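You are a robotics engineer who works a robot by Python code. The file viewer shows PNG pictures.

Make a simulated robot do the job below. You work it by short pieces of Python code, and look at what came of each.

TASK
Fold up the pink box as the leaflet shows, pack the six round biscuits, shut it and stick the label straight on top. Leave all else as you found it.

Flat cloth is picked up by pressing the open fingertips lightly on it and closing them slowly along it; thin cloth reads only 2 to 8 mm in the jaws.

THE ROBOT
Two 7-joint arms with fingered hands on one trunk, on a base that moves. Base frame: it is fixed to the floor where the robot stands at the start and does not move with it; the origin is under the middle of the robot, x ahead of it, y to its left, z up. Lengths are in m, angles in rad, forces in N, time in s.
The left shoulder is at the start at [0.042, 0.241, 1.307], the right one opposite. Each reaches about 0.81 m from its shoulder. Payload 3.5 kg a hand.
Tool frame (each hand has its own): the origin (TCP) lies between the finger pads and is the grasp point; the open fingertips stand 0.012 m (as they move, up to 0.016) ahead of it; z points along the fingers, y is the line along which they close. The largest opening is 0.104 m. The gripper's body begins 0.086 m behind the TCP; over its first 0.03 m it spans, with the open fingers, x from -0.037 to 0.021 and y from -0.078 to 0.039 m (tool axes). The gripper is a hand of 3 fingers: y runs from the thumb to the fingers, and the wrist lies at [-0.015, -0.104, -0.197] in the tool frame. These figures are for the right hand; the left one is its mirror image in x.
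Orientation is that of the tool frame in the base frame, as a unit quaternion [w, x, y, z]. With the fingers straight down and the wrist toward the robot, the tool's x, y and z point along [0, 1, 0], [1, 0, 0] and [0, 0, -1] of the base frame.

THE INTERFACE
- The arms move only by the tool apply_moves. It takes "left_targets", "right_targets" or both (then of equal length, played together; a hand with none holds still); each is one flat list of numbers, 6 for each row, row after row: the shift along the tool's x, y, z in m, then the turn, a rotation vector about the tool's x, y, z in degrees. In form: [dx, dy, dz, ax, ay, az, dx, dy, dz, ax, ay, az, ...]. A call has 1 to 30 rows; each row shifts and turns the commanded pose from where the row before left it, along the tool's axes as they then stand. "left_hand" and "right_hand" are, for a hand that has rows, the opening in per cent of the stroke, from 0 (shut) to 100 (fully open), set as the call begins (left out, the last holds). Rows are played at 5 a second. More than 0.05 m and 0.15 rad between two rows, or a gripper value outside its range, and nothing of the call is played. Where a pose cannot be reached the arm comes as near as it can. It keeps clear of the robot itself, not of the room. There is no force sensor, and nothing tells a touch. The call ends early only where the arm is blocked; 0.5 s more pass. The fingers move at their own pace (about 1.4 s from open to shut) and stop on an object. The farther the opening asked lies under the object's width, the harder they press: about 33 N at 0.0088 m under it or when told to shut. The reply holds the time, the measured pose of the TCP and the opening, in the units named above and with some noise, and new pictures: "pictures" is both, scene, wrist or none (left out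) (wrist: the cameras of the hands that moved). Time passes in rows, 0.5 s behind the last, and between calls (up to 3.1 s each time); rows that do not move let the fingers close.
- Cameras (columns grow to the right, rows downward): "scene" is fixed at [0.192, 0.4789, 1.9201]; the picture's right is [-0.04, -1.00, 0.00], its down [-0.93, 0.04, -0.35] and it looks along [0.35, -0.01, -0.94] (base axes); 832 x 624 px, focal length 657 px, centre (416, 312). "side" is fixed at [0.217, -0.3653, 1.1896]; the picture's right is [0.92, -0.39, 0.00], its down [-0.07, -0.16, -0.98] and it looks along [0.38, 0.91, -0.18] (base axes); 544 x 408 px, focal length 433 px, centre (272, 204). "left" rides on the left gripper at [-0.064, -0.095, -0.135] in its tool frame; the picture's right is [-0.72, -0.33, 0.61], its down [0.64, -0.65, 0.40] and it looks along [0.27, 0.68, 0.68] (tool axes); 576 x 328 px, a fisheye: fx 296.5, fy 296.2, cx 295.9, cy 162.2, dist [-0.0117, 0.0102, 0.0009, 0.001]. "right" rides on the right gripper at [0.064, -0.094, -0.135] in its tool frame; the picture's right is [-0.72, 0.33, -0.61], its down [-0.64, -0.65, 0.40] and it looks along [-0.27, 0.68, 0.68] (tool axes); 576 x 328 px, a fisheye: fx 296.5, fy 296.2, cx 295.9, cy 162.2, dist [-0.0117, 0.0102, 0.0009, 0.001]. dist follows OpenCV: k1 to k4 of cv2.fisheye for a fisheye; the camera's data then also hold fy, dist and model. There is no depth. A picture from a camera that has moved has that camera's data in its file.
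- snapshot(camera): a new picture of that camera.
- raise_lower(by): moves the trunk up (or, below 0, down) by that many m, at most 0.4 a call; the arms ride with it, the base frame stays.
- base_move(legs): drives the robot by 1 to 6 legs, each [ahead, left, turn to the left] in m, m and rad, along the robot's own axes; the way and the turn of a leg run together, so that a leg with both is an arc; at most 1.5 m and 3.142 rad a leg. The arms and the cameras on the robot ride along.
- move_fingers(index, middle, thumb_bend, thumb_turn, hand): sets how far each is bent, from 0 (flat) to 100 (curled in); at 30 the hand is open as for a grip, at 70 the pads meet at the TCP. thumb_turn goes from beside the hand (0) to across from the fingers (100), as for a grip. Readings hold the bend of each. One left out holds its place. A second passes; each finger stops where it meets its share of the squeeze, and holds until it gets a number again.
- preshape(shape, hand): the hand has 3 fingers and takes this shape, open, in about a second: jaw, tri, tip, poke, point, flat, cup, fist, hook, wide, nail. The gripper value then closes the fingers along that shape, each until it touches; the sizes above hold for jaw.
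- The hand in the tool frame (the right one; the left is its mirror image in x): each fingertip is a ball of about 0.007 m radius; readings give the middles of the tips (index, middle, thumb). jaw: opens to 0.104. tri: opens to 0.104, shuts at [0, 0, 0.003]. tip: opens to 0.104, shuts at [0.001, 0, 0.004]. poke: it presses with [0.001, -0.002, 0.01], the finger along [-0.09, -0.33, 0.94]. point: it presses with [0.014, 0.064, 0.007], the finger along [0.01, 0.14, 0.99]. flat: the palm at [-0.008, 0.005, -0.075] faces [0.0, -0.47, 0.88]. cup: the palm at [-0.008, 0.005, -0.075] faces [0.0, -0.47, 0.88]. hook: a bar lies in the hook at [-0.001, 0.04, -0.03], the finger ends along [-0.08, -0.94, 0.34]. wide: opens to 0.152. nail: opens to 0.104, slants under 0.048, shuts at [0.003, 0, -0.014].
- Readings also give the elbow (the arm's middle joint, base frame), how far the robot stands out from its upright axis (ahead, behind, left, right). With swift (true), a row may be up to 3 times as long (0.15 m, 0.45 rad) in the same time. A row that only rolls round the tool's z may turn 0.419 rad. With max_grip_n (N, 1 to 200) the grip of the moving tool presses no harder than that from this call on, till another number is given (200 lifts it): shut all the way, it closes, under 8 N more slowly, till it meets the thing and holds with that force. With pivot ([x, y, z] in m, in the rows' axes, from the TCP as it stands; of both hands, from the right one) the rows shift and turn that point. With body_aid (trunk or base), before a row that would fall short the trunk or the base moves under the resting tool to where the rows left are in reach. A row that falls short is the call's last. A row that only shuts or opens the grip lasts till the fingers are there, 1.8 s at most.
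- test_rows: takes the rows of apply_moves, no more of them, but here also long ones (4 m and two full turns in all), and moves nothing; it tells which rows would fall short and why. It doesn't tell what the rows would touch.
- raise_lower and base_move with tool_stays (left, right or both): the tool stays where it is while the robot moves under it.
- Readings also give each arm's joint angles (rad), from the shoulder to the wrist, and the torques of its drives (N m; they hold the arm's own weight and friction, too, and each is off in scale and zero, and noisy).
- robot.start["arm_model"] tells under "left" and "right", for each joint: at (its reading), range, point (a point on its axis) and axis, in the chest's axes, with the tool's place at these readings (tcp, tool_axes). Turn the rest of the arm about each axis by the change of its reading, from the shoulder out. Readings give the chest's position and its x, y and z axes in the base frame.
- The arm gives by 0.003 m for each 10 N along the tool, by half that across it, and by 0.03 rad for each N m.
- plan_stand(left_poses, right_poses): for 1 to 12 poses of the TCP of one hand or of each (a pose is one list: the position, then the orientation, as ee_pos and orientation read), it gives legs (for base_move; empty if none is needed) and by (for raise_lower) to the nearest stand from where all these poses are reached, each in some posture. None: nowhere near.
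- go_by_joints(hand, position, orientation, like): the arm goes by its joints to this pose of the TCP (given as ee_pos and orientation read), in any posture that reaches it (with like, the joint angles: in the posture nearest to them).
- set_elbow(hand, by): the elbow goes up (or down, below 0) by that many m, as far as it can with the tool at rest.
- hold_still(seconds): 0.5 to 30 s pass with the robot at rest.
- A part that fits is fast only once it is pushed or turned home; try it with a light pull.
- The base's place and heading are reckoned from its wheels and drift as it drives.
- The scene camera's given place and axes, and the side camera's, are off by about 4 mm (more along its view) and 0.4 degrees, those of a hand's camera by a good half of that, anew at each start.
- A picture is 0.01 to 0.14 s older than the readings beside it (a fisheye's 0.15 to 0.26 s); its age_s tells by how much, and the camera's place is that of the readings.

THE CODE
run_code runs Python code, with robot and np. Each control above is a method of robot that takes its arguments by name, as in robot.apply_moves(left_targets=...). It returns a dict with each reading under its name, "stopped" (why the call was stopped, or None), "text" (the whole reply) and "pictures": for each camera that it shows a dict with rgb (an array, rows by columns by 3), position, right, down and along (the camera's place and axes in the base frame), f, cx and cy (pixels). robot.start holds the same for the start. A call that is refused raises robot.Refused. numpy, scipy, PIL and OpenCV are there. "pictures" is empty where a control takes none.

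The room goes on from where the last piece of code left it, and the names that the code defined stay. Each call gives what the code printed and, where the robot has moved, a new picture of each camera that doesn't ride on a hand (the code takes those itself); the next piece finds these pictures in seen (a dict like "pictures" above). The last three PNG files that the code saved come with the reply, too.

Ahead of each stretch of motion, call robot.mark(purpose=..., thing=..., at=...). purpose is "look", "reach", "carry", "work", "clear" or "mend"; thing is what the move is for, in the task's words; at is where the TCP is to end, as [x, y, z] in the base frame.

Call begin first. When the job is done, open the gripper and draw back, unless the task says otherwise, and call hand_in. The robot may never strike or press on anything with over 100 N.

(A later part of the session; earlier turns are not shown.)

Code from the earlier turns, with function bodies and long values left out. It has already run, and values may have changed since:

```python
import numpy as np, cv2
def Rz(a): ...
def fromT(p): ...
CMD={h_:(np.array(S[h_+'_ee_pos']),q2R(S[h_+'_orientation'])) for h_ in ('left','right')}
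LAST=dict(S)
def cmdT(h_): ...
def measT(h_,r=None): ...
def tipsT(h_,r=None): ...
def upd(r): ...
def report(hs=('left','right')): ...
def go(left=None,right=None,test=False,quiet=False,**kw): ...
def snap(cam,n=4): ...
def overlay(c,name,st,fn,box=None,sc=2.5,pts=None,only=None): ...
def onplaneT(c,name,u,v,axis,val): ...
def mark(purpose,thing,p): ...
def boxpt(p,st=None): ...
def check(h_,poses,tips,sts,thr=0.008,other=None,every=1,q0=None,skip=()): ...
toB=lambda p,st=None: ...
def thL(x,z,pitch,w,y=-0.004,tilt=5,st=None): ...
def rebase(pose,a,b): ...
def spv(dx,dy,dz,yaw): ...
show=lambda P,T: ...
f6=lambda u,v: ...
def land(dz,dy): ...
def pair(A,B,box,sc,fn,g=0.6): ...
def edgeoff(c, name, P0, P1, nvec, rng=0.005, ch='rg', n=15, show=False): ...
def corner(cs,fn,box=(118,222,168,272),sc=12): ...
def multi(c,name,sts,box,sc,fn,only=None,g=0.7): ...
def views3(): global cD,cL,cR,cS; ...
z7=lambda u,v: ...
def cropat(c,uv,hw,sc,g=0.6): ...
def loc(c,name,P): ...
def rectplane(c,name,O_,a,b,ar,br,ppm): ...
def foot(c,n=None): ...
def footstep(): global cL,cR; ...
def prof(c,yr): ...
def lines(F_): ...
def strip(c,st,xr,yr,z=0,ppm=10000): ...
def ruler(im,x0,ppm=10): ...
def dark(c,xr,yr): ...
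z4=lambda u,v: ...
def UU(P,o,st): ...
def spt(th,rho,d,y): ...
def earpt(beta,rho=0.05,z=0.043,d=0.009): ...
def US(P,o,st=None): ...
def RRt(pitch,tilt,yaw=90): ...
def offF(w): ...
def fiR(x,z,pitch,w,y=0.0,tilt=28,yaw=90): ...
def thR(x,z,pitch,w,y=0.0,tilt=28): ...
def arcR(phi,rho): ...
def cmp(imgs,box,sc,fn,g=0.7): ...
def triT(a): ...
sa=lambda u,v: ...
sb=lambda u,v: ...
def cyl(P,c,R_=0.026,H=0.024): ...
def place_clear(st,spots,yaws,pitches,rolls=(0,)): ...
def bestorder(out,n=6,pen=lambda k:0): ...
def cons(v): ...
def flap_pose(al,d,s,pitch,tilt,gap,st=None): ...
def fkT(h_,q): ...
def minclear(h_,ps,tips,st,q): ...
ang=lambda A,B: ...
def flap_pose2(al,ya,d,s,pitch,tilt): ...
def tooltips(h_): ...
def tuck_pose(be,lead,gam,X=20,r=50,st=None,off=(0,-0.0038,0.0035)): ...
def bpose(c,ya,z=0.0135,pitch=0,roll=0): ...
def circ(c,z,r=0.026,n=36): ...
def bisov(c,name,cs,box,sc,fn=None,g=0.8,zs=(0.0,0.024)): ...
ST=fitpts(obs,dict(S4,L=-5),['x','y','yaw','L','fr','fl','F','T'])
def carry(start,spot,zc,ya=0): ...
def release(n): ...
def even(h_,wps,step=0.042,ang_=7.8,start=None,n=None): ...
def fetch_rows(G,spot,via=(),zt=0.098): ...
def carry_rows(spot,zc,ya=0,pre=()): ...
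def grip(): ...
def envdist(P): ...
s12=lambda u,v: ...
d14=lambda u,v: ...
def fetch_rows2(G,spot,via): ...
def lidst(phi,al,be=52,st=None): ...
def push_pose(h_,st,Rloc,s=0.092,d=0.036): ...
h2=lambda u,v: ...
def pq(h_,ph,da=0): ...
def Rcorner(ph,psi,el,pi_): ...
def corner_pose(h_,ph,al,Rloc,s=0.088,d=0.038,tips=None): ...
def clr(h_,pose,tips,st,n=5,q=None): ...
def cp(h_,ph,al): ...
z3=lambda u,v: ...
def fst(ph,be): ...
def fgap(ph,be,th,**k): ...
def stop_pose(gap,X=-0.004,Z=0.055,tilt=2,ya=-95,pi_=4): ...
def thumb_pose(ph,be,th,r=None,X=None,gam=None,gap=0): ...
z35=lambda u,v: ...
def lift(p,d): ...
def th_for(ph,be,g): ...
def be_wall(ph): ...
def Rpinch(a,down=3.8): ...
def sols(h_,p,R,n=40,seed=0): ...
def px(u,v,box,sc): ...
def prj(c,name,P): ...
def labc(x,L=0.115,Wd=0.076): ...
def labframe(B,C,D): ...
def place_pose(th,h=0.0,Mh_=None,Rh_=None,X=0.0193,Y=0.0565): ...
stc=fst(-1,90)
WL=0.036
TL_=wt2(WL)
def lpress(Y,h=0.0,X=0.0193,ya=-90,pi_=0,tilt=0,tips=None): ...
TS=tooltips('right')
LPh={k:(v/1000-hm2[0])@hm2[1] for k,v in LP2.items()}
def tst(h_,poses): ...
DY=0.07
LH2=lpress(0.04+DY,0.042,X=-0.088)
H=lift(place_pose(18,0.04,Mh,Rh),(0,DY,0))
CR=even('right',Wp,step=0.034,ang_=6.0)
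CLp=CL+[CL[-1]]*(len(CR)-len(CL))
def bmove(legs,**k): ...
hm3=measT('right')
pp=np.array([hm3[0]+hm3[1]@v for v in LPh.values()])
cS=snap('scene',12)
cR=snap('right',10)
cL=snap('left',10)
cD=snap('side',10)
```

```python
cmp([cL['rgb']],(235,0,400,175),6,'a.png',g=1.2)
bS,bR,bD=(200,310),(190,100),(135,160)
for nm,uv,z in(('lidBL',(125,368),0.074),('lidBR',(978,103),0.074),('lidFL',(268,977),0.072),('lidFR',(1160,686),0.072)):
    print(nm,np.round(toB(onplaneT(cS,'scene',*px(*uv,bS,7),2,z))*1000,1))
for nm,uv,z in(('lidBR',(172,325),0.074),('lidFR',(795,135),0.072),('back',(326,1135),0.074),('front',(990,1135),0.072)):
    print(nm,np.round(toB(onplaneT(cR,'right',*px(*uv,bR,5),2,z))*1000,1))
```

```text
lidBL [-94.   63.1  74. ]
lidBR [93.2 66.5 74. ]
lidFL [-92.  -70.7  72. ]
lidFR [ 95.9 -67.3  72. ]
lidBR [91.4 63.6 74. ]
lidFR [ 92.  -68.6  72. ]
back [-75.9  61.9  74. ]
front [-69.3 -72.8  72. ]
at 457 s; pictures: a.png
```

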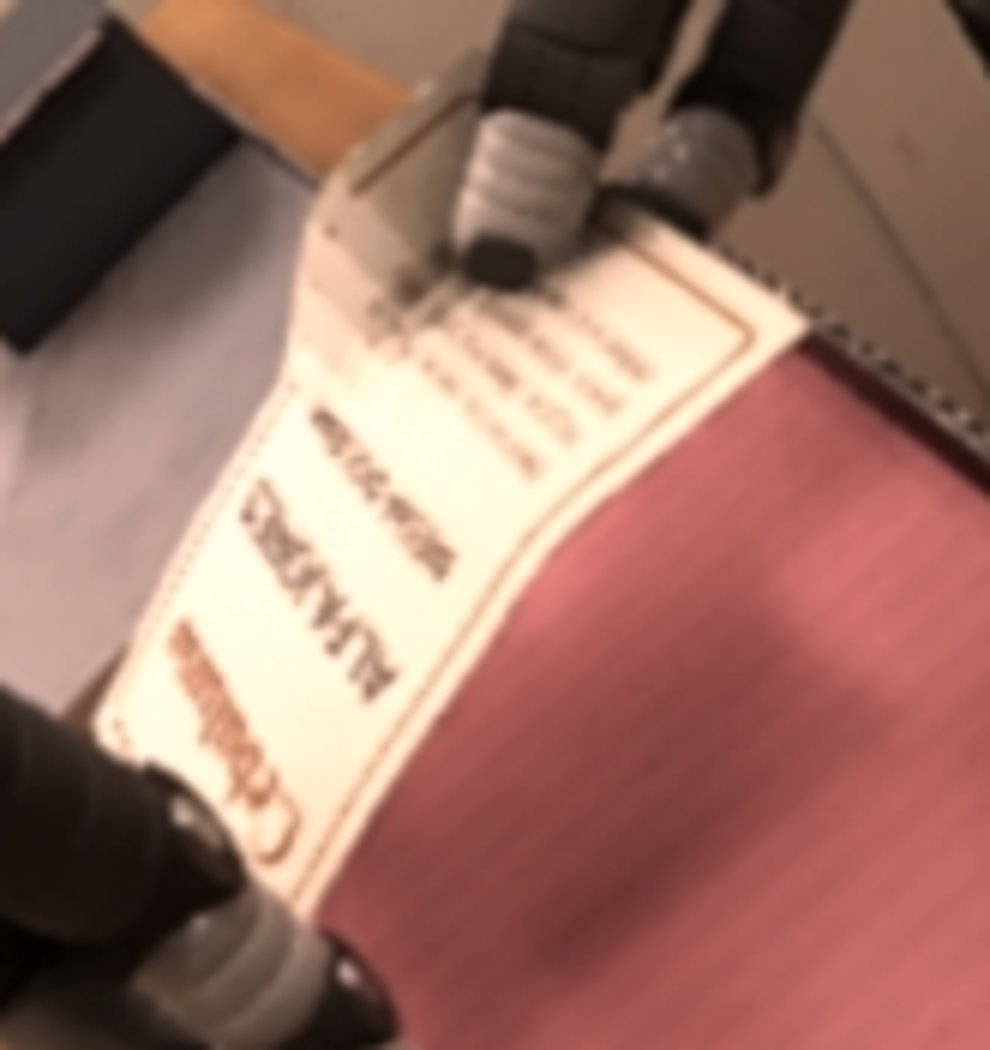

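```python
c_=boxpt((0.0008,-0.0021,0));ST['x'],ST['y'],ST['yaw']=c_[0]*1000,c_[1]*1000,-1.05;RB=Rz(ST['yaw']);stc=fst(-1,90);print(ST['x'],ST['y'])
for nm,uv,z in(('lidBL',(125,368),0.074),('lidBR',(978,103),0.074),('lidFL',(268,977),0.072),('lidFR',(1160,686),0.072)):
    print(nm,np.round(toB(onplaneT(cS,'scene',*px(*uv,bS,7),2,z))*1000,1))
bL=(235,0)
S_=lambda *a:(cS,'scene',px(*a,bS,7));R_=lambda *a:(cR,'right',px(*a,bR,5));D_=lambda *a:(cD,'side',px(*a,bD,9));L_=lambda *a:(cL,'left',px(*a,bL,6))
obs={'B':[S_(790,120),R_(68,514),D_(670,273),L_(92,722)],'C':[S_(426,235),R_(156,946)],'D':[S_(546,728),R_(682,1002),L_(812,322)],'K':[S_(858,360),R_(246,460),L_(285,375)],'J':[R_(400,1008),L_(555,545)]}
LP3={}
for k,o in obs.items():
    t=triT(o);LP3[k]=t[0]/1000;print(k,np.round(toB(LP3[k])*1000,1),t[1])
print('B scene+side',np.round(toB(triT([obs['B'][0],obs['B'][2]])[0]/1000)*1000,1),'scene+left',np.round(toB(triT([obs['B'][0],obs['B'][3]])[0]/1000)*1000,1))
# C: on the scene ray, and on the left camera's line through J and the edge
e0,e1=L_(555,545)[2],L_(315,920)[2]
for z in(0.108,0.112,0.116,0.12,0.124):
    P=onplaneT(cS,'scene',*obs['C'][0][2],2,z);uv=prj(cL,'left',P)[0];d=e1-e0;print(z,np.round(toB(P)*1000,1),'off line px',round(np.cross(d/np.linalg.norm(d),uv-e0).item(),1),'R res',(prj(cR,'right',P)[0]-obs['C'][1][2]).round(1),'BC',round(np.linalg.norm(P-LP3['B'])*1000,1))
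```

```text
57.62251092673916 -62.827904593900435
lidBL [-93.6  66.9  74. ]
lidBR [93.6 66.9 74. ]
lidFL [-94.  -66.9  72. ]
lidFR [ 93.8 -66.9  72. ]
B [ 47.6  45.5 125.5] [13.4, 6.6, 20.4, 11.3]
C [-22.2  61.3 110. ] [0.7, 0.7]
D [-20.7 -53.3 133.8] [1.4, 1.1, 0.4]
K [ 55.8  -1.3 132.6] [1.8, 1.1, 1.1]
J [-21.7 -14.1 136.1] [0.4, 0.4]
B scene+side [ 50.3  38.  132.5] scene+left [ 56.1  60.  113. ]
0.108 [-21.7  62.3 108. ] off line px -3.1 R res [ 0.5 -1.7] BC 73.4
0.112 [-21.2  60.7 112. ] off line px 0.7 R res [-1.7 -1. ] BC 71.7
0.116 [-20.7  59.2 116. ] off line px 4.7 R res [-3.8 -0.3] BC 70.2
0.12 [-20.1  57.6 120. ] off line px 8.7 R res [-6.1  0.4] BC 69.0
0.124 [-19.6  56.1 124. ] off line px 12.8 R res [-8.4  1.2] BC 68.0
at 457 s; pictures: none, as the robot has not moved
```

```python
c0=cmdT('right')
TGT=lift(c0,RB@np.array([0.0019,-0.003,-0.038]))
print(clr('right',TGT,TS,stc,6,np.array(LAST['right_joint angles']))[0])
NEAR=lift(TGT,(0,0,0.007))
rows=[(c0[0]+(NEAR[0]-c0[0])*t,c0[1]) for t in (0.35,0.7,0.9,1)]
print(tst('right',rows+[TGT,lift(TGT,(0.005,-0.02,0)),lift(TGT,(0.02,-0.04,0.01))]))
mark('carry','label: lay its far edge on the lid',TGT[0])
go(right=rows)
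cS=snap('scene',12);cR=snap('right',10);cL=snap('left',10);cD=snap('side',10)
cmp([cS['rgb']],(200,310,385,470),7,'a.png',g=1)
cmp([cL['rgb']],(235,20,420,195),6,'b.png',g=1.2)
cmp([cD['rgb']],(135,160,255,265),9,'c.png',g=0.8)
```

```text
[(-27, 'torso', 'wrist'), (9, 'F', 'index1'), (11, 'L', 'index1'), (11, 'T', 'index1'), (27, 'fr', 'index1'), (28, 'Ir', 'index1')]
every row is in reach
right tcp [  90.8 -108.2  108.7] err [ 0.9 -1.9  0.5] rot [-0.1  0.1  0.3] w 0.0001 wide [72.0, 72.0, 69.0, 100.0]
   tips [[97.4, -103.5, 114.7], [82.4, -108.7, 101.4], [86.3, -105.3, 113.2]] q [1.32, -0.03, -2.15, 1.74, 0.57, -1.73, -1.68] elb [273.0, -222.0, 371.0]
at 458 s; pictures: scene, side, a.png, b.png, c.png
```

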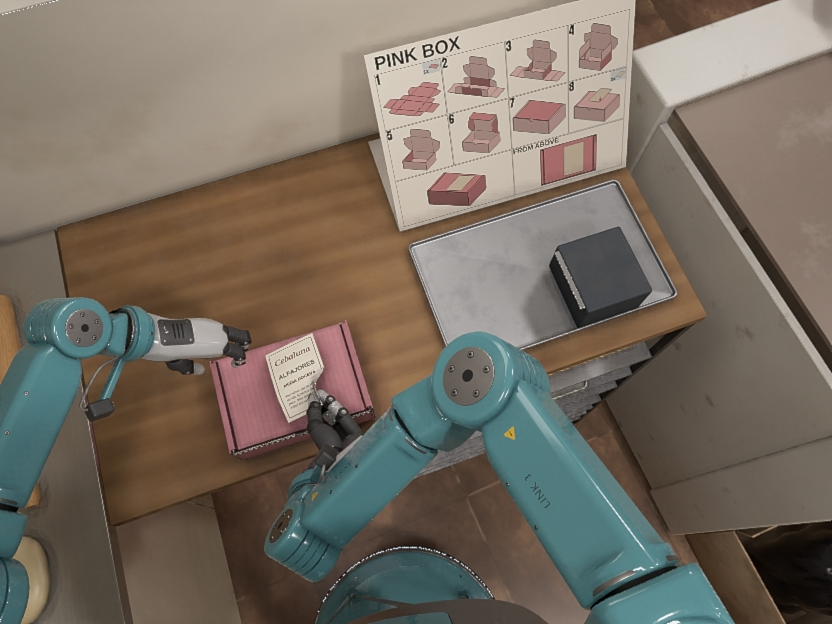

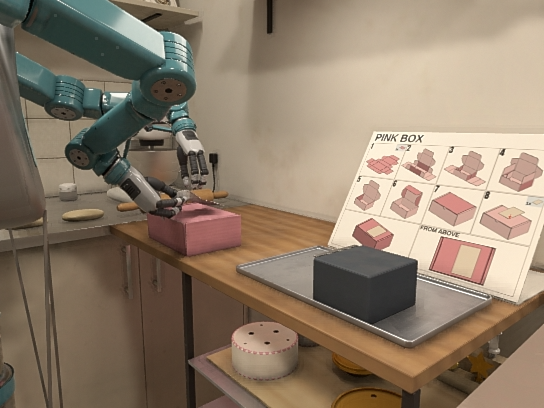

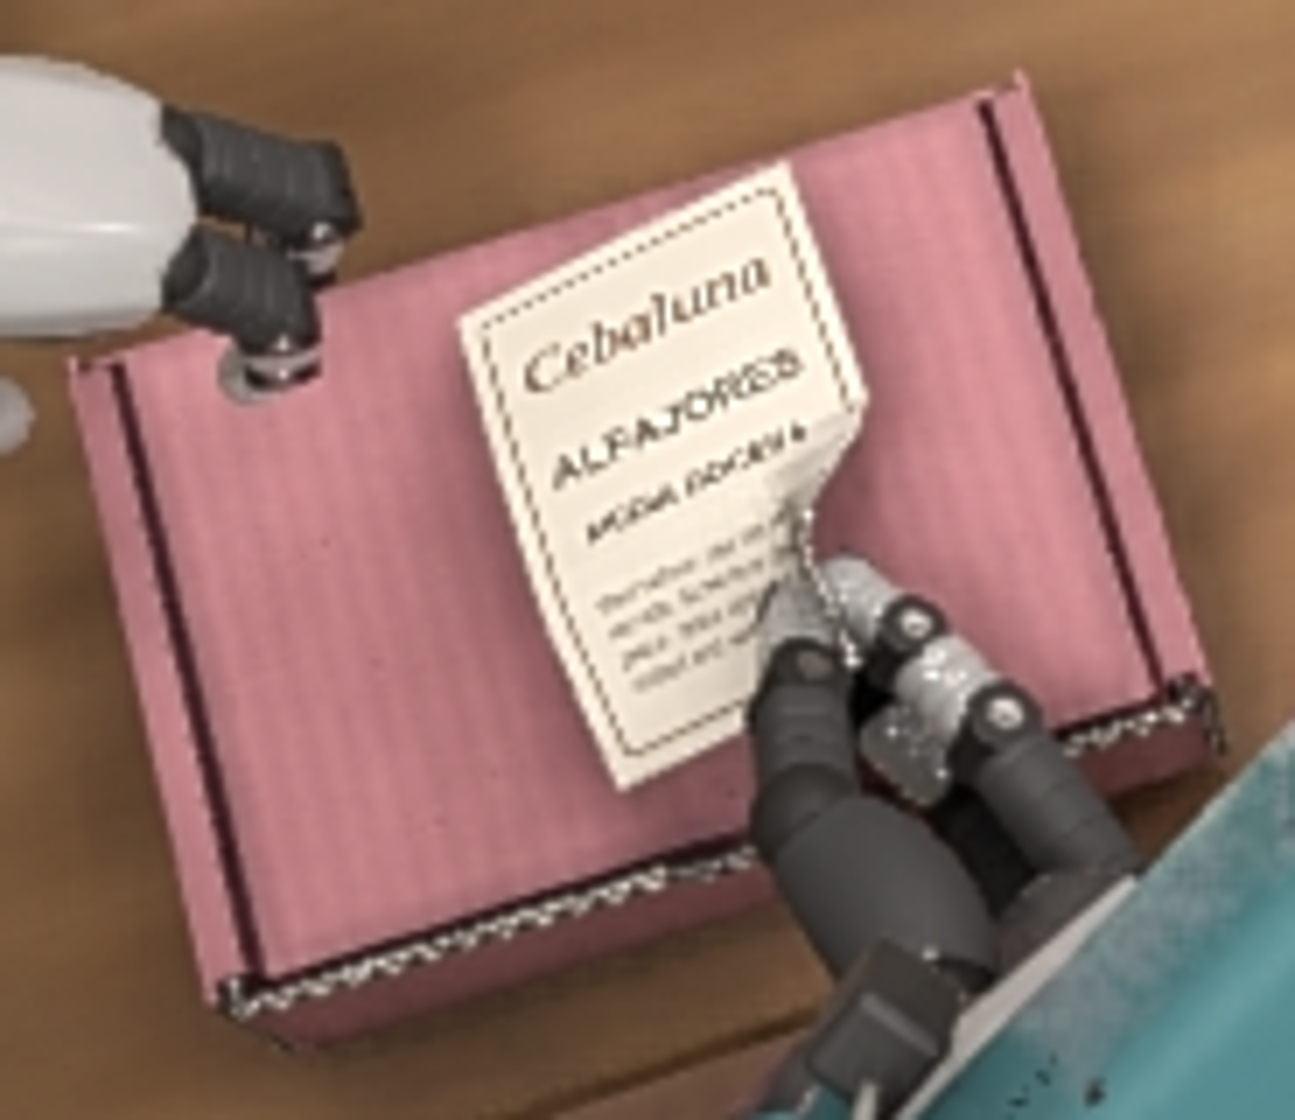

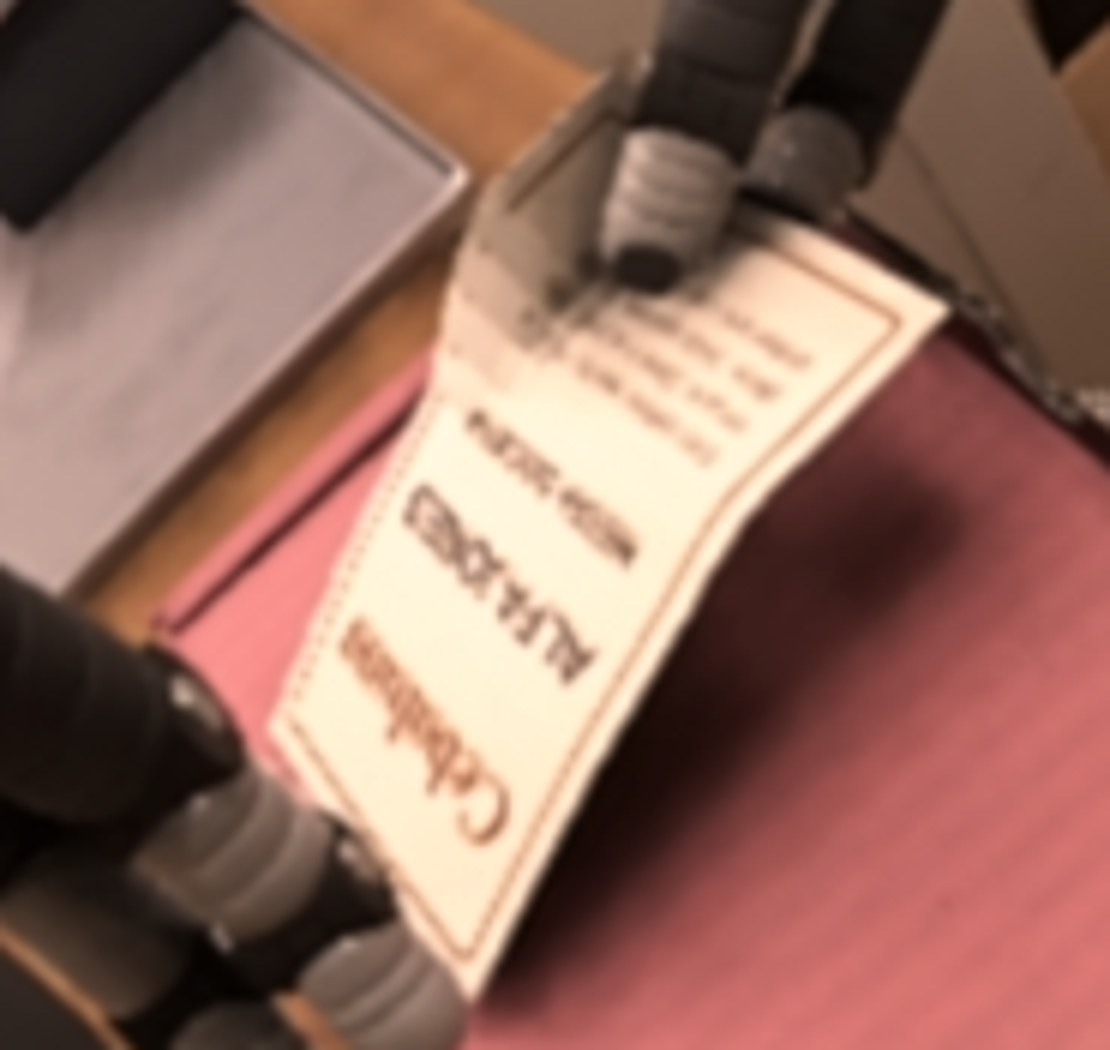

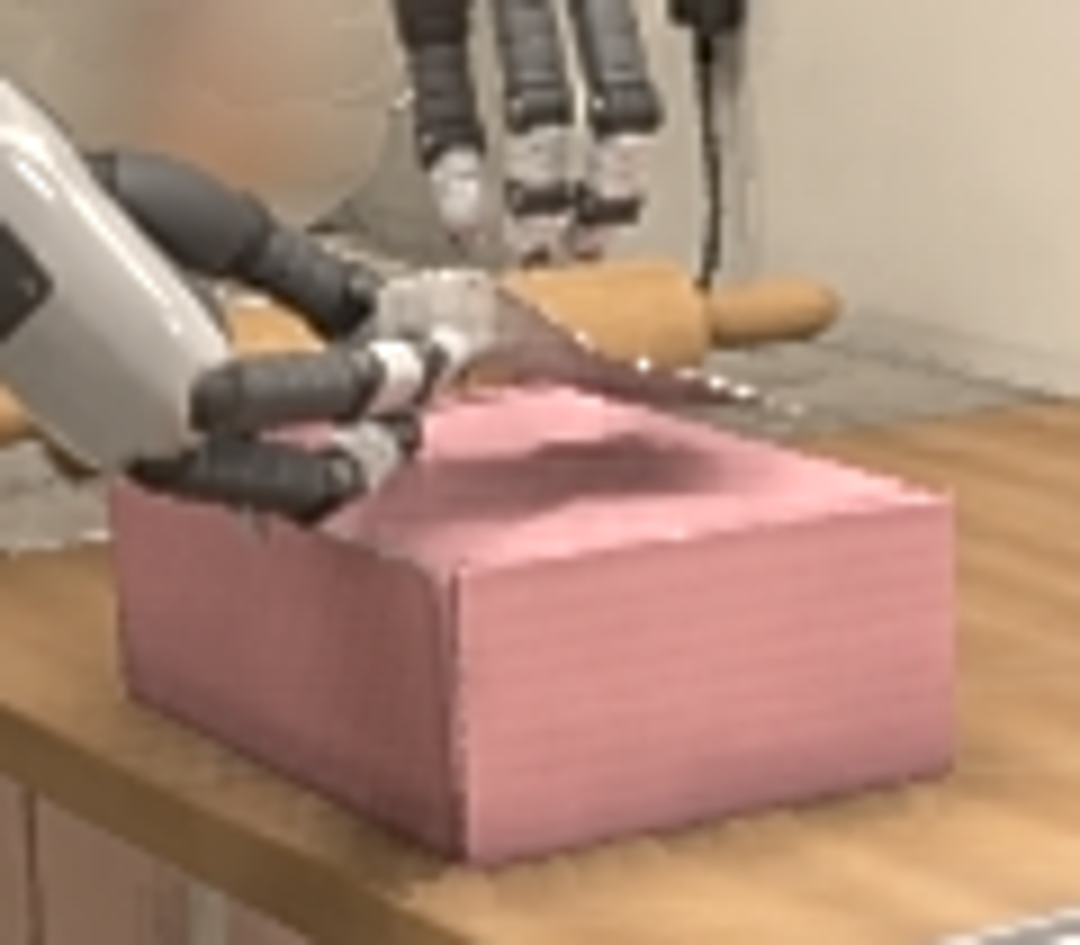

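```python
print(tooltips('right').round(4))
cmp([cR['rgb']],(190,100,400,328),5,'b.png',g=1)
bL=(235,20)
obs={'B':[S_(785,160),L_(268,730)],'C':[S_(457,320),L_(474,1001)],'D':[S_(620,795),L_(952,306)],'K':[S_(868,400),L_(428,392)],'J':[S_(552,642),L_(752,512)]}
LP4={}
for k,o in obs.items():
    t=triT(o);LP4[k]=t[0]/1000;print(k,np.round(toB(LP4[k])*1000,1),t[1])
for a,b in('BC','CJ','JD','BK'): print(a,b,round(np.linalg.norm(LP4[a]-LP4[b])*1000,1))
print(np.round(toB(triT([obs['B'][0],D_(803,410)])[0]/1000)*1000,1))
```

```text
[[ 0.0099 -0.0004  0.0017]
 [-0.0108 -0.0003  0.0029]
 [ 0.0004 -0.0066  0.0022]]
B [51.1 61.6 76.3] [4.8, 4.8]
C [-24.2  50.7  76.1] [3.3, 3.3]
D [-14.  -62.4 103.3] [1.1, 1.1]
K [ 54.3  -0.9 100.9] [2.6, 2.6]
J [-18.5 -26.6 103.6] [0.7, 0.7]
B C 76.0
C J 82.2
J D 36.1
B K 67.2
[51.  60.9 88.7]
at 458 s; pictures: b.png
```

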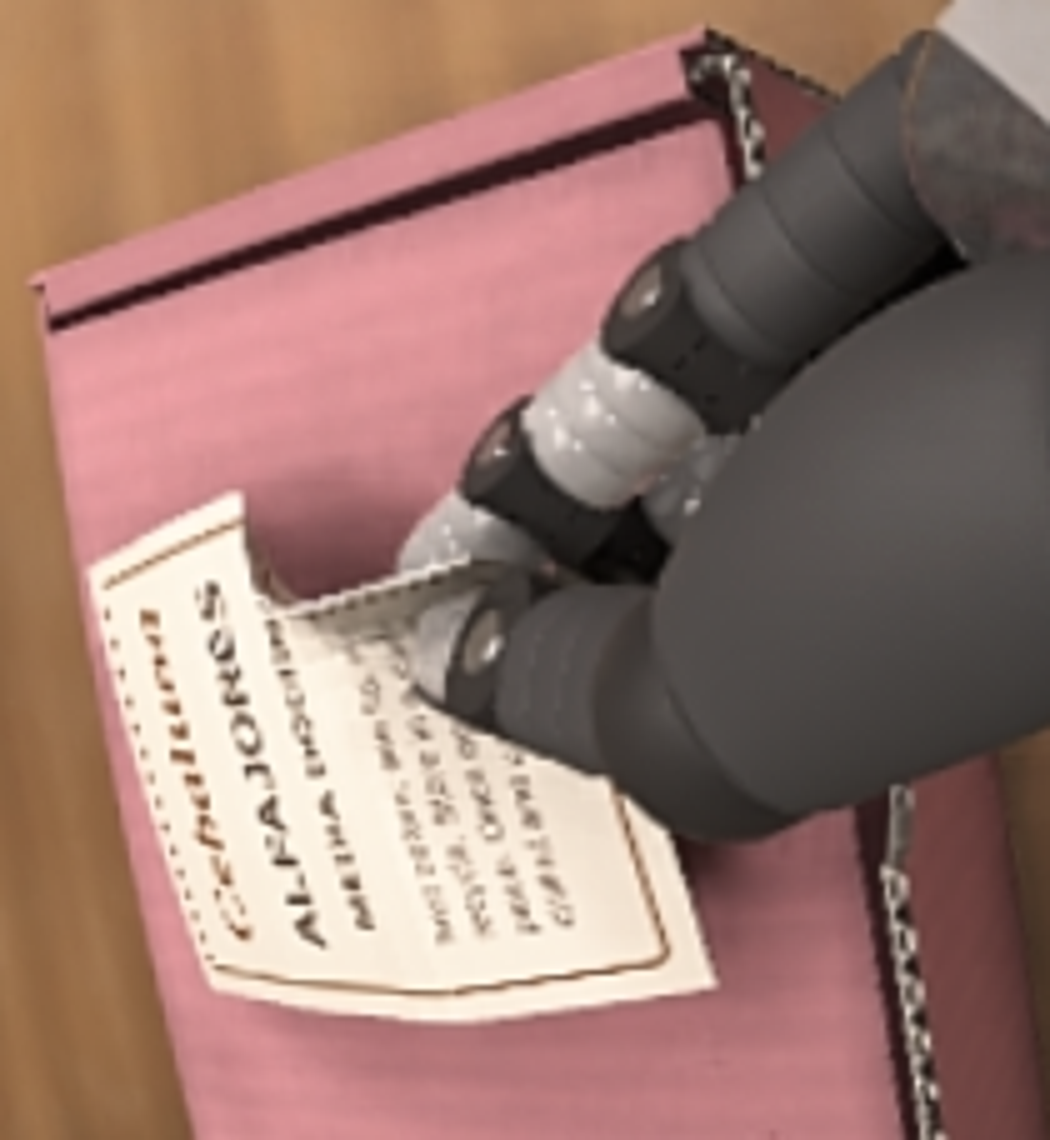

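```python
upd(robot.hold_still(seconds=0.5));report(('right',));print(tooltips('right').round(4))
cS=snap('scene',12);cR=snap('right',10);cL=snap('left',10);cD=snap('side',10)
cmp([cS['rgb']],(200,310,385,470),7,'a.png',g=1)
cmp([cL['rgb']],(235,20,420,195),6,'b.png',g=1.2)
cmp([cD['rgb']],(135,160,255,265),9,'c.png',g=0.8)
```

```text
right tcp [  90.9 -108.1  108.9] err [ 1.  -1.8  0.7] rot [-0.1  0.1  0.3] w 0.0001 wide [71.0, 72.0, 69.0, 100.0]
   tips [[94.8, -104.0, 109.4], [82.4, -108.6, 101.6], [85.6, -106.0, 111.9]] q [1.32, -0.03, -2.15, 1.74, 0.57, -1.73, -1.68] elb [273.0, -222.0, 371.0]
[[ 0.0044  0.0019  0.0031]
 [-0.0108 -0.0003  0.0029]
 [-0.0013 -0.006   0.002 ]]
at 458 s; pictures: scene, side, a.png, b.png, c.png
```

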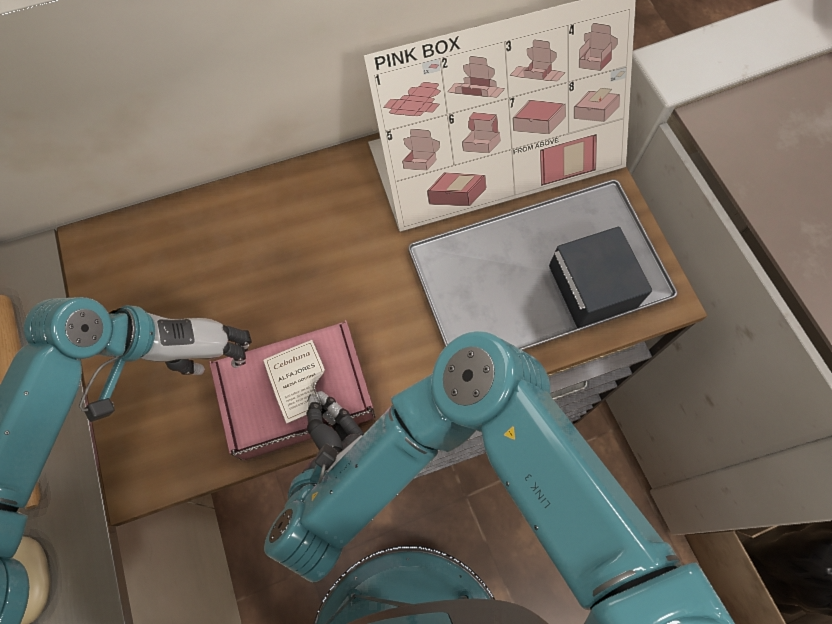

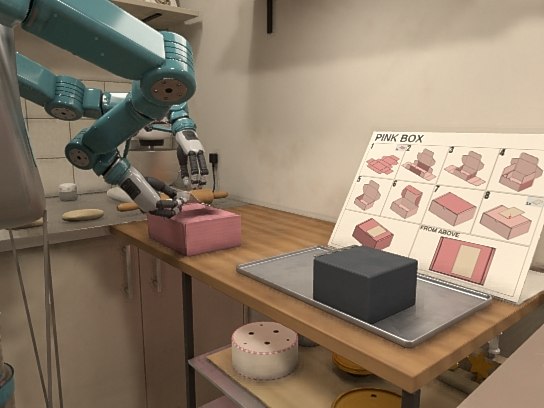

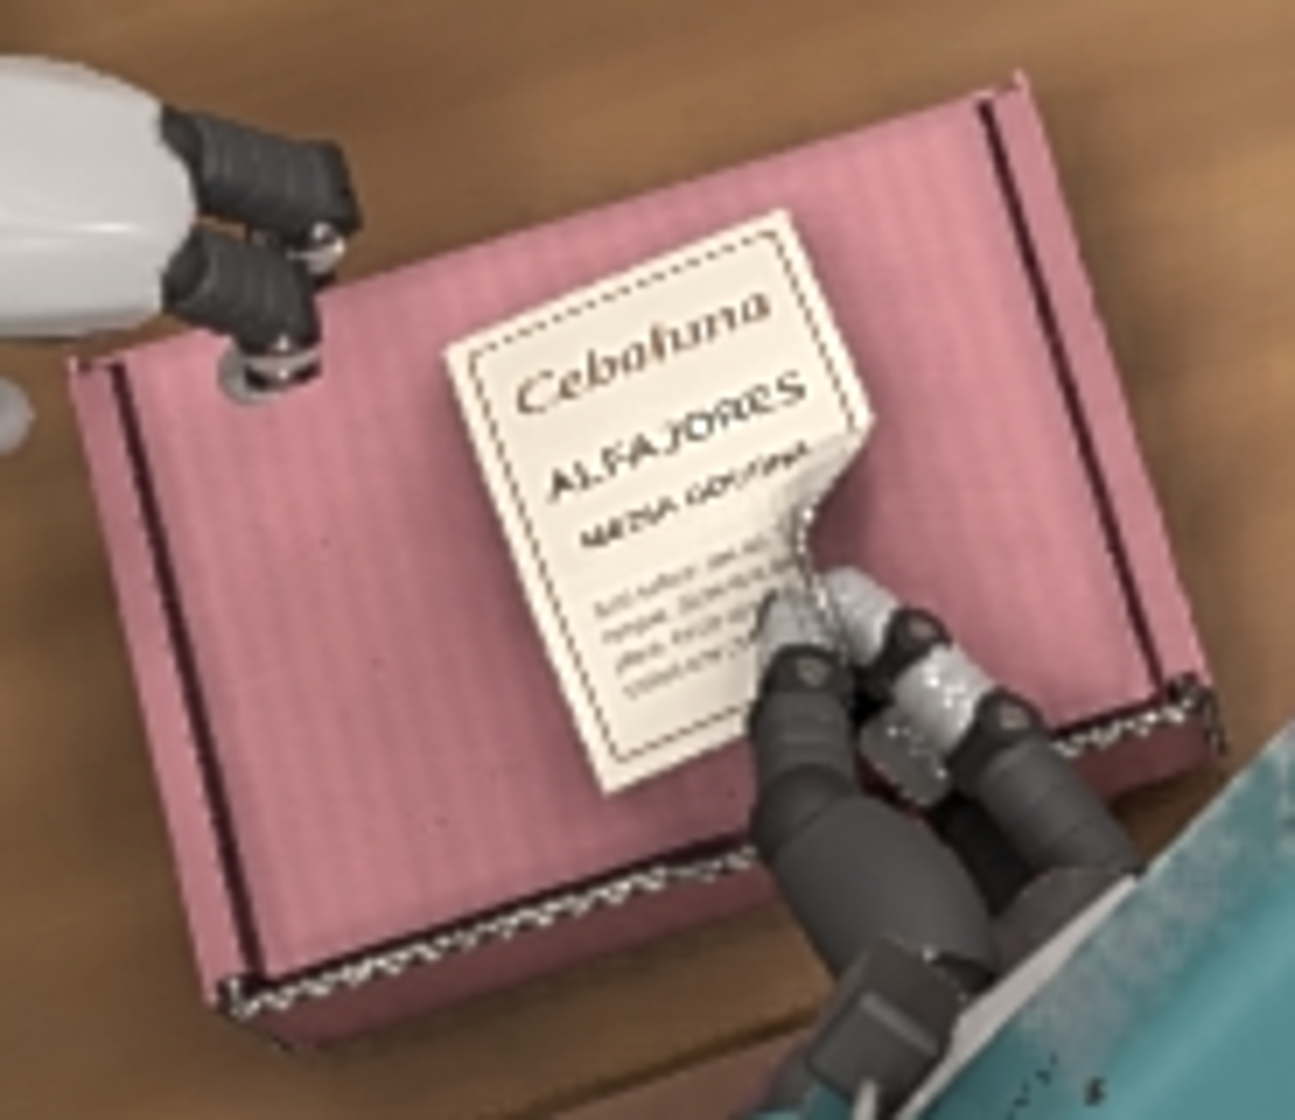

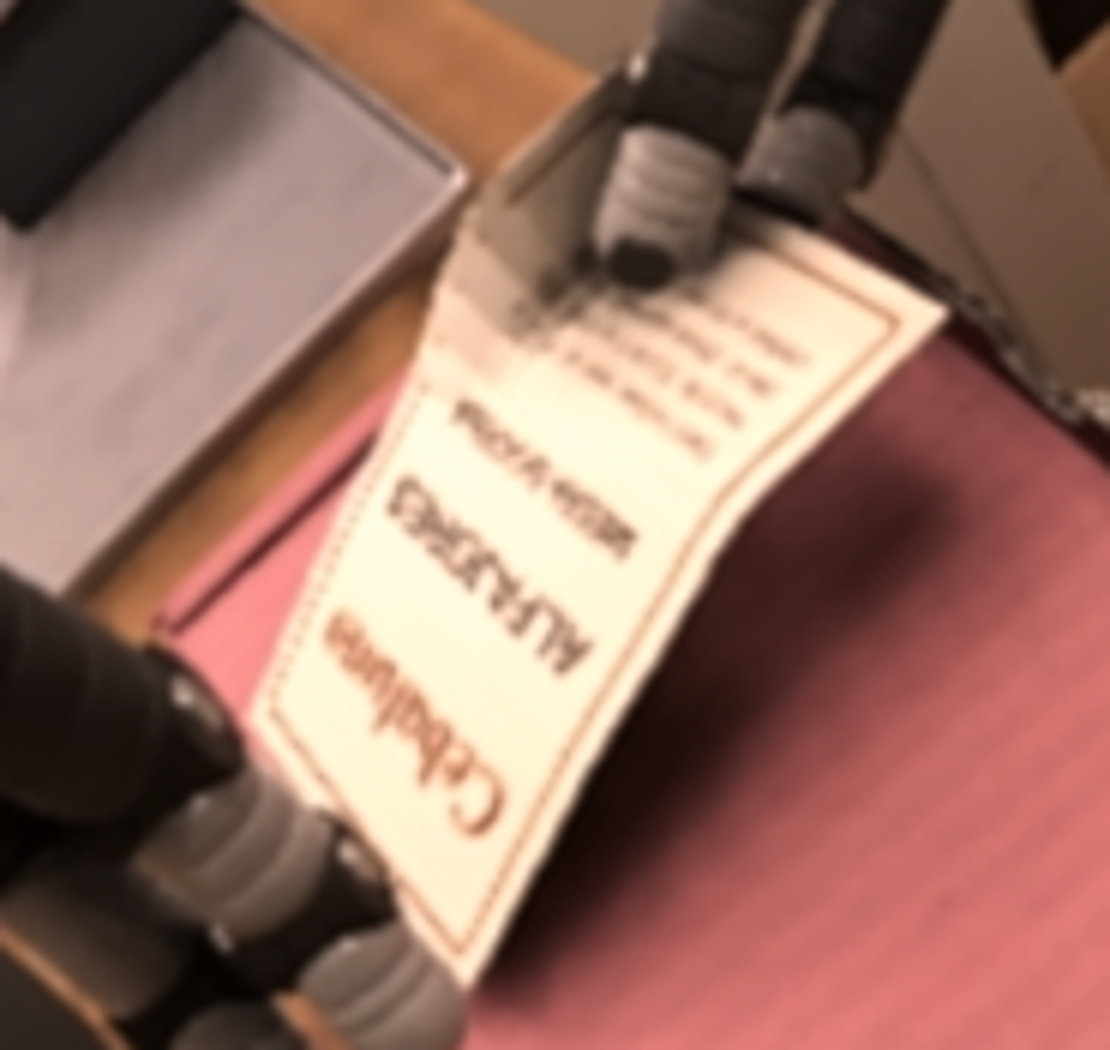

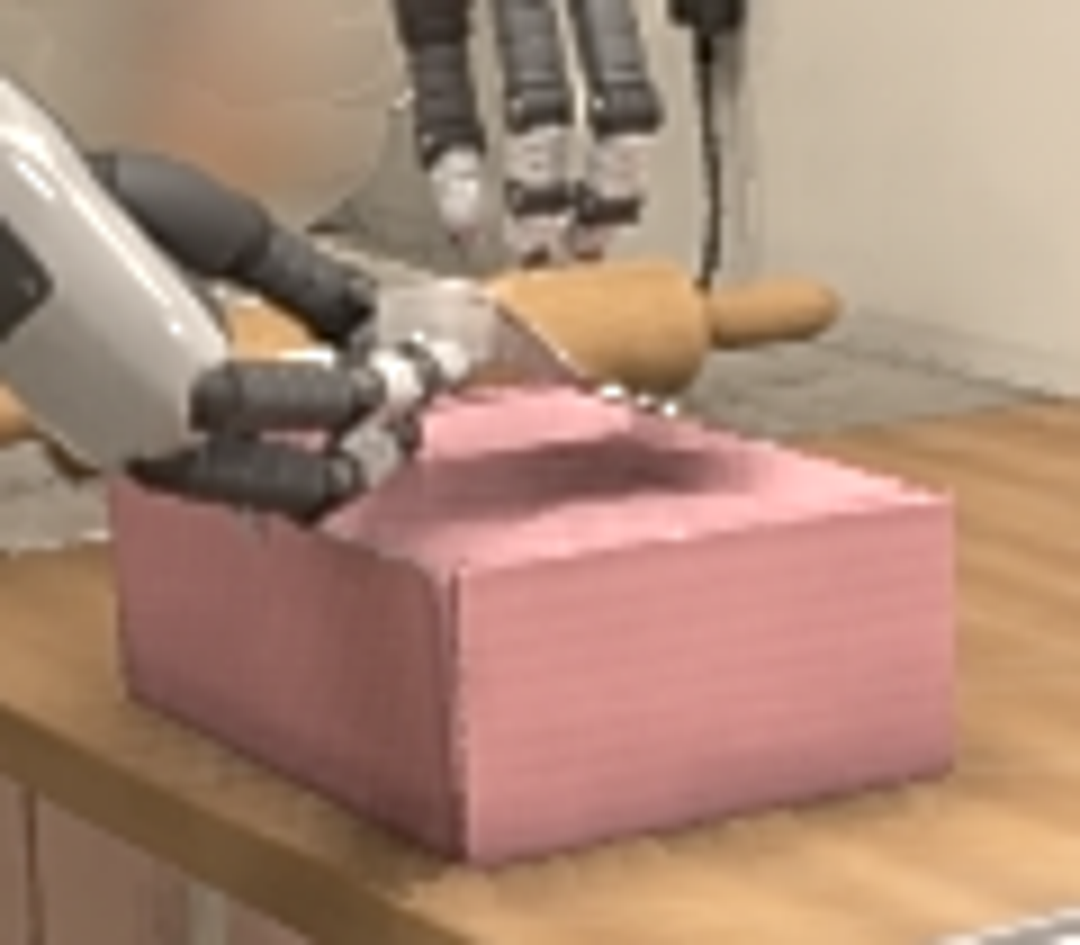

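```python
obs={'B':[S_(785,208),L_(245,722)],'C':[S_(445,350),L_(466,992)],'D':[S_(605,797),L_(952,308)],'K':[S_(876,415),L_(412,375)],'J':[S_(545,640),L_(745,515)]}
LP5={}
for k,o in obs.items():
    t=triT(o);LP5[k]=t[0]/1000;print(k,np.round(toB(LP5[k])*1000,1),t[1])
for a,b in('BC','CJ','JD','BK'): print(a,b,round(np.linalg.norm(LP5[a]-LP5[b])*1000,1))
for k,zs in(('B',(75,78,81)),('C',(75,78,81)),('D',(100,103,106))):
    print(k,[np.round(toB(onplaneT(cS,'scene',*obs[k][0][2],2,z/1000))*1000,1).tolist() for z in zs])
for k,zs in(('B',(75,78,81)),('C',(75,78,81)),('D',(100,103,106))):
    print(k,[np.round(toB(onplaneT(cL,'left',*obs[k][1][2],2,z/1000))*1000,1).tolist() for z in zs])
print([ (k,c.get('age_s')) for k,c in (('S',cS),('L',cL),('R',cR),('D',cD))])
cmp([cR['rgb']],(190,100,400,328),5,'b.png',g=1)
```

```text
B [48.3 55.9 81.2] [1.4, 1.4]
C [-27.5  46.   81.7] [0.4, 0.4]
D [-16.5 -62.  105.2] [0.7, 0.7]
K [ 55.4  -3.1 103.7] [0.4, 0.4]
J [-19.5 -25.8 104.9] [1.0, 1.0]
B C 76.4
C J 75.9
J D 36.3
B K 63.5
B [[48.0, 56.7, 75.0], [48.1, 55.6, 78.0], [48.3, 54.5, 81.0]]
C [[-28.4, 49.0, 75.0], [-28.0, 47.9, 78.0], [-27.6, 46.8, 81.0]]
D [[-16.9, -60.0, 100.0], [-16.5, -60.8, 103.0], [-16.1, -61.5, 106.0]]
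B [[56.5, 60.0, 75.0], [52.8, 58.7, 78.0], [49.0, 57.5, 81.0]]
C [[-22.0, 48.0, 75.0], [-24.5, 46.9, 78.0], [-27.0, 45.9, 81.0]]
D [[-11.5, -64.1, 100.0], [-14.6, -63.3, 103.0], [-17.7, -62.4, 106.0]]
[('S', 0.118), ('L', 0.23), ('R', 0.18), ('D', 0.088)]
at 458 s; pictures: b.png
```

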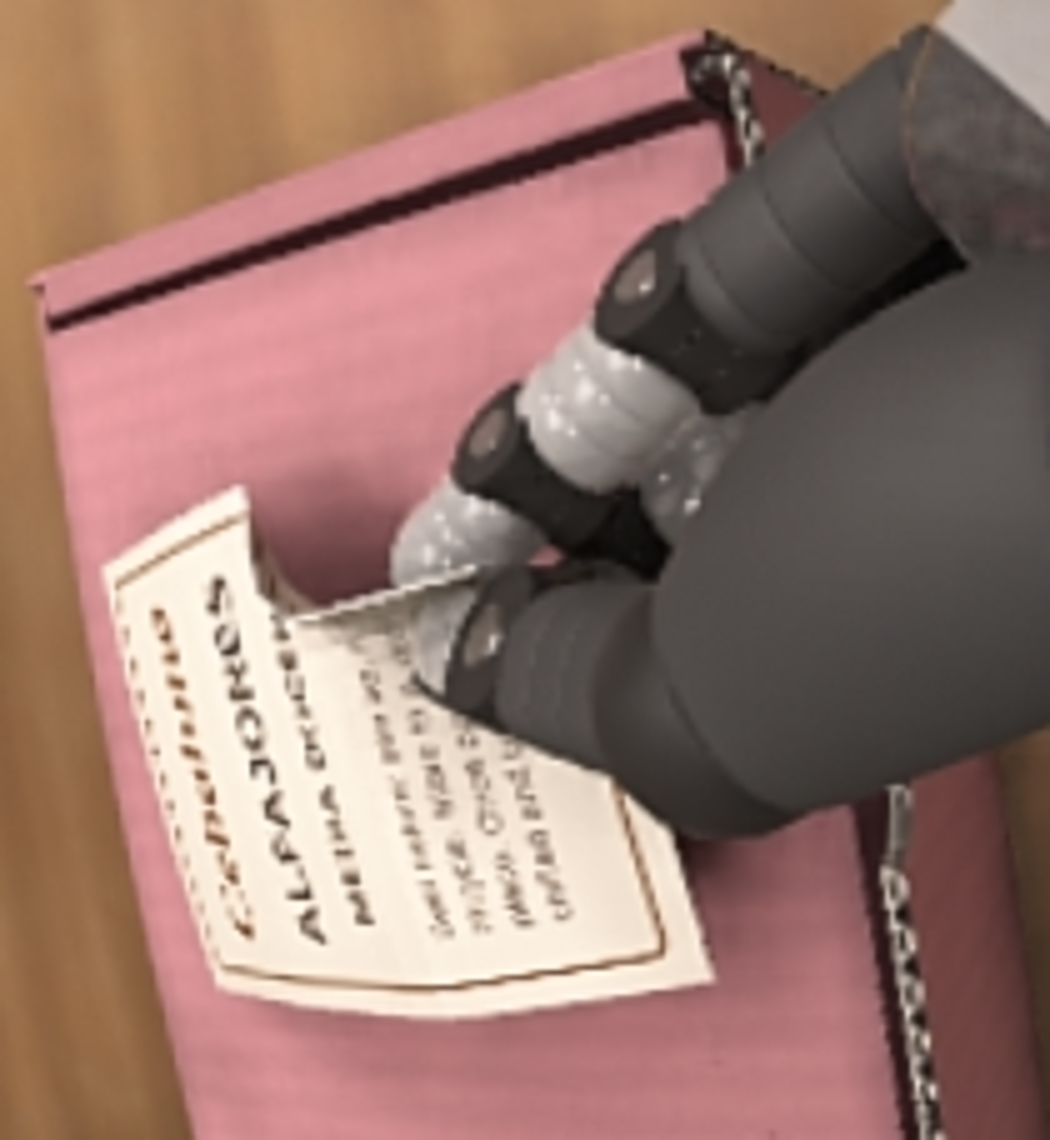

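```python
def rotabout(p,c,deg,d=(0,0,0)):
    R=Rz(deg);return (c+R@(p[0]-c)+np.array(d),R@p[1])
c0=cmdT('right');Mc=boxpt((0.0104,0.051,0.081))
R1=rotabout(c0,Mc,-6.3,RB@np.array([0.0089,0.0065,0.0005]))
LH3=lpress(0.042,0.024)
Lr=even('left',[lift(lpress(0.041,0.036,X=-0.02),(0,0,0)),LH3],step=0.03,n=4)
Rr=even('right',[R1],n=3)+[R1]
check('left',Lr+[lpress(0.042,-0.003)],TL_,stc,0.02,other=('right',R1,TS))
print(tst('right',Rr),tst('left',Lr+[lpress(0.042,-0.005)]))
mark('carry','label: set it straight over the lid',R1[0])
go(left=Lr,right=Rr)
print(tooltips('right').round(4))
cS=snap('scene',12);cR=snap('right',10);cL=snap('left',10);cD=snap('side',10)
IDE=np.array([boxpt((x,y,0.074)) for x,y in((-0.019,0.0575),(0.0578,0.0575),(0.0578,-0.0575),(-0.019,-0.0575))])
overlay(cS,'scene',None,'a.png',(200,310,385,470),7,pts=IDE)
overlay(cR,'right',None,'b.png',(190,100,400,328),5,pts=IDE)
overlay(cL,'left',None,'c.png',(200,0,500,328),3.5,pts=IDE)
```

```text
0   
1   
2   
3   
4  [1.1, 0.1, -1.1, 0.8, 1.5, -1.1, -1.1] B/middle3 9, L/middle3 -3
every row is in reach every row is in reach
left tcp [ 78.3 -23.4 111.6] err [ 0.1 -1.   1.3] rot [ 0.   0.1 -0.3] w 0.0367 wide [56.0, 56.0, 55.0, 100.0]
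   tips [[103.5, -29.9, 108.1], [104.0, -12.7, 107.9], [52.5, -23.6, 108.5]] q [1.12, 0.12, -1.18, 0.9, 1.55, -1.13, -1.04] elb [-187.0, -234.0, 341.0]
right tcp [  90.2 -104.2  109. ] err [ 1.8 -2.6  0.3] rot [-0.3  0.   0.2] w 0.0001 wide [72.0, 72.0, 69.0, 100.0]
   tips [[96.0, -100.5, 111.5], [81.8, -103.8, 101.7], [85.1, -101.8, 111.8]] q [1.22, -0.03, -2.02, 1.64, 0.54, -1.82, -1.74] elb [271.0, -229.0, 346.0]
[[ 0.0067  0.0013  0.0026]
 [-0.0108 -0.0003  0.0029]
 [-0.0016 -0.0059  0.0018]]
at 460 s; pictures: scene, side, a.png, b.png, c.png
```

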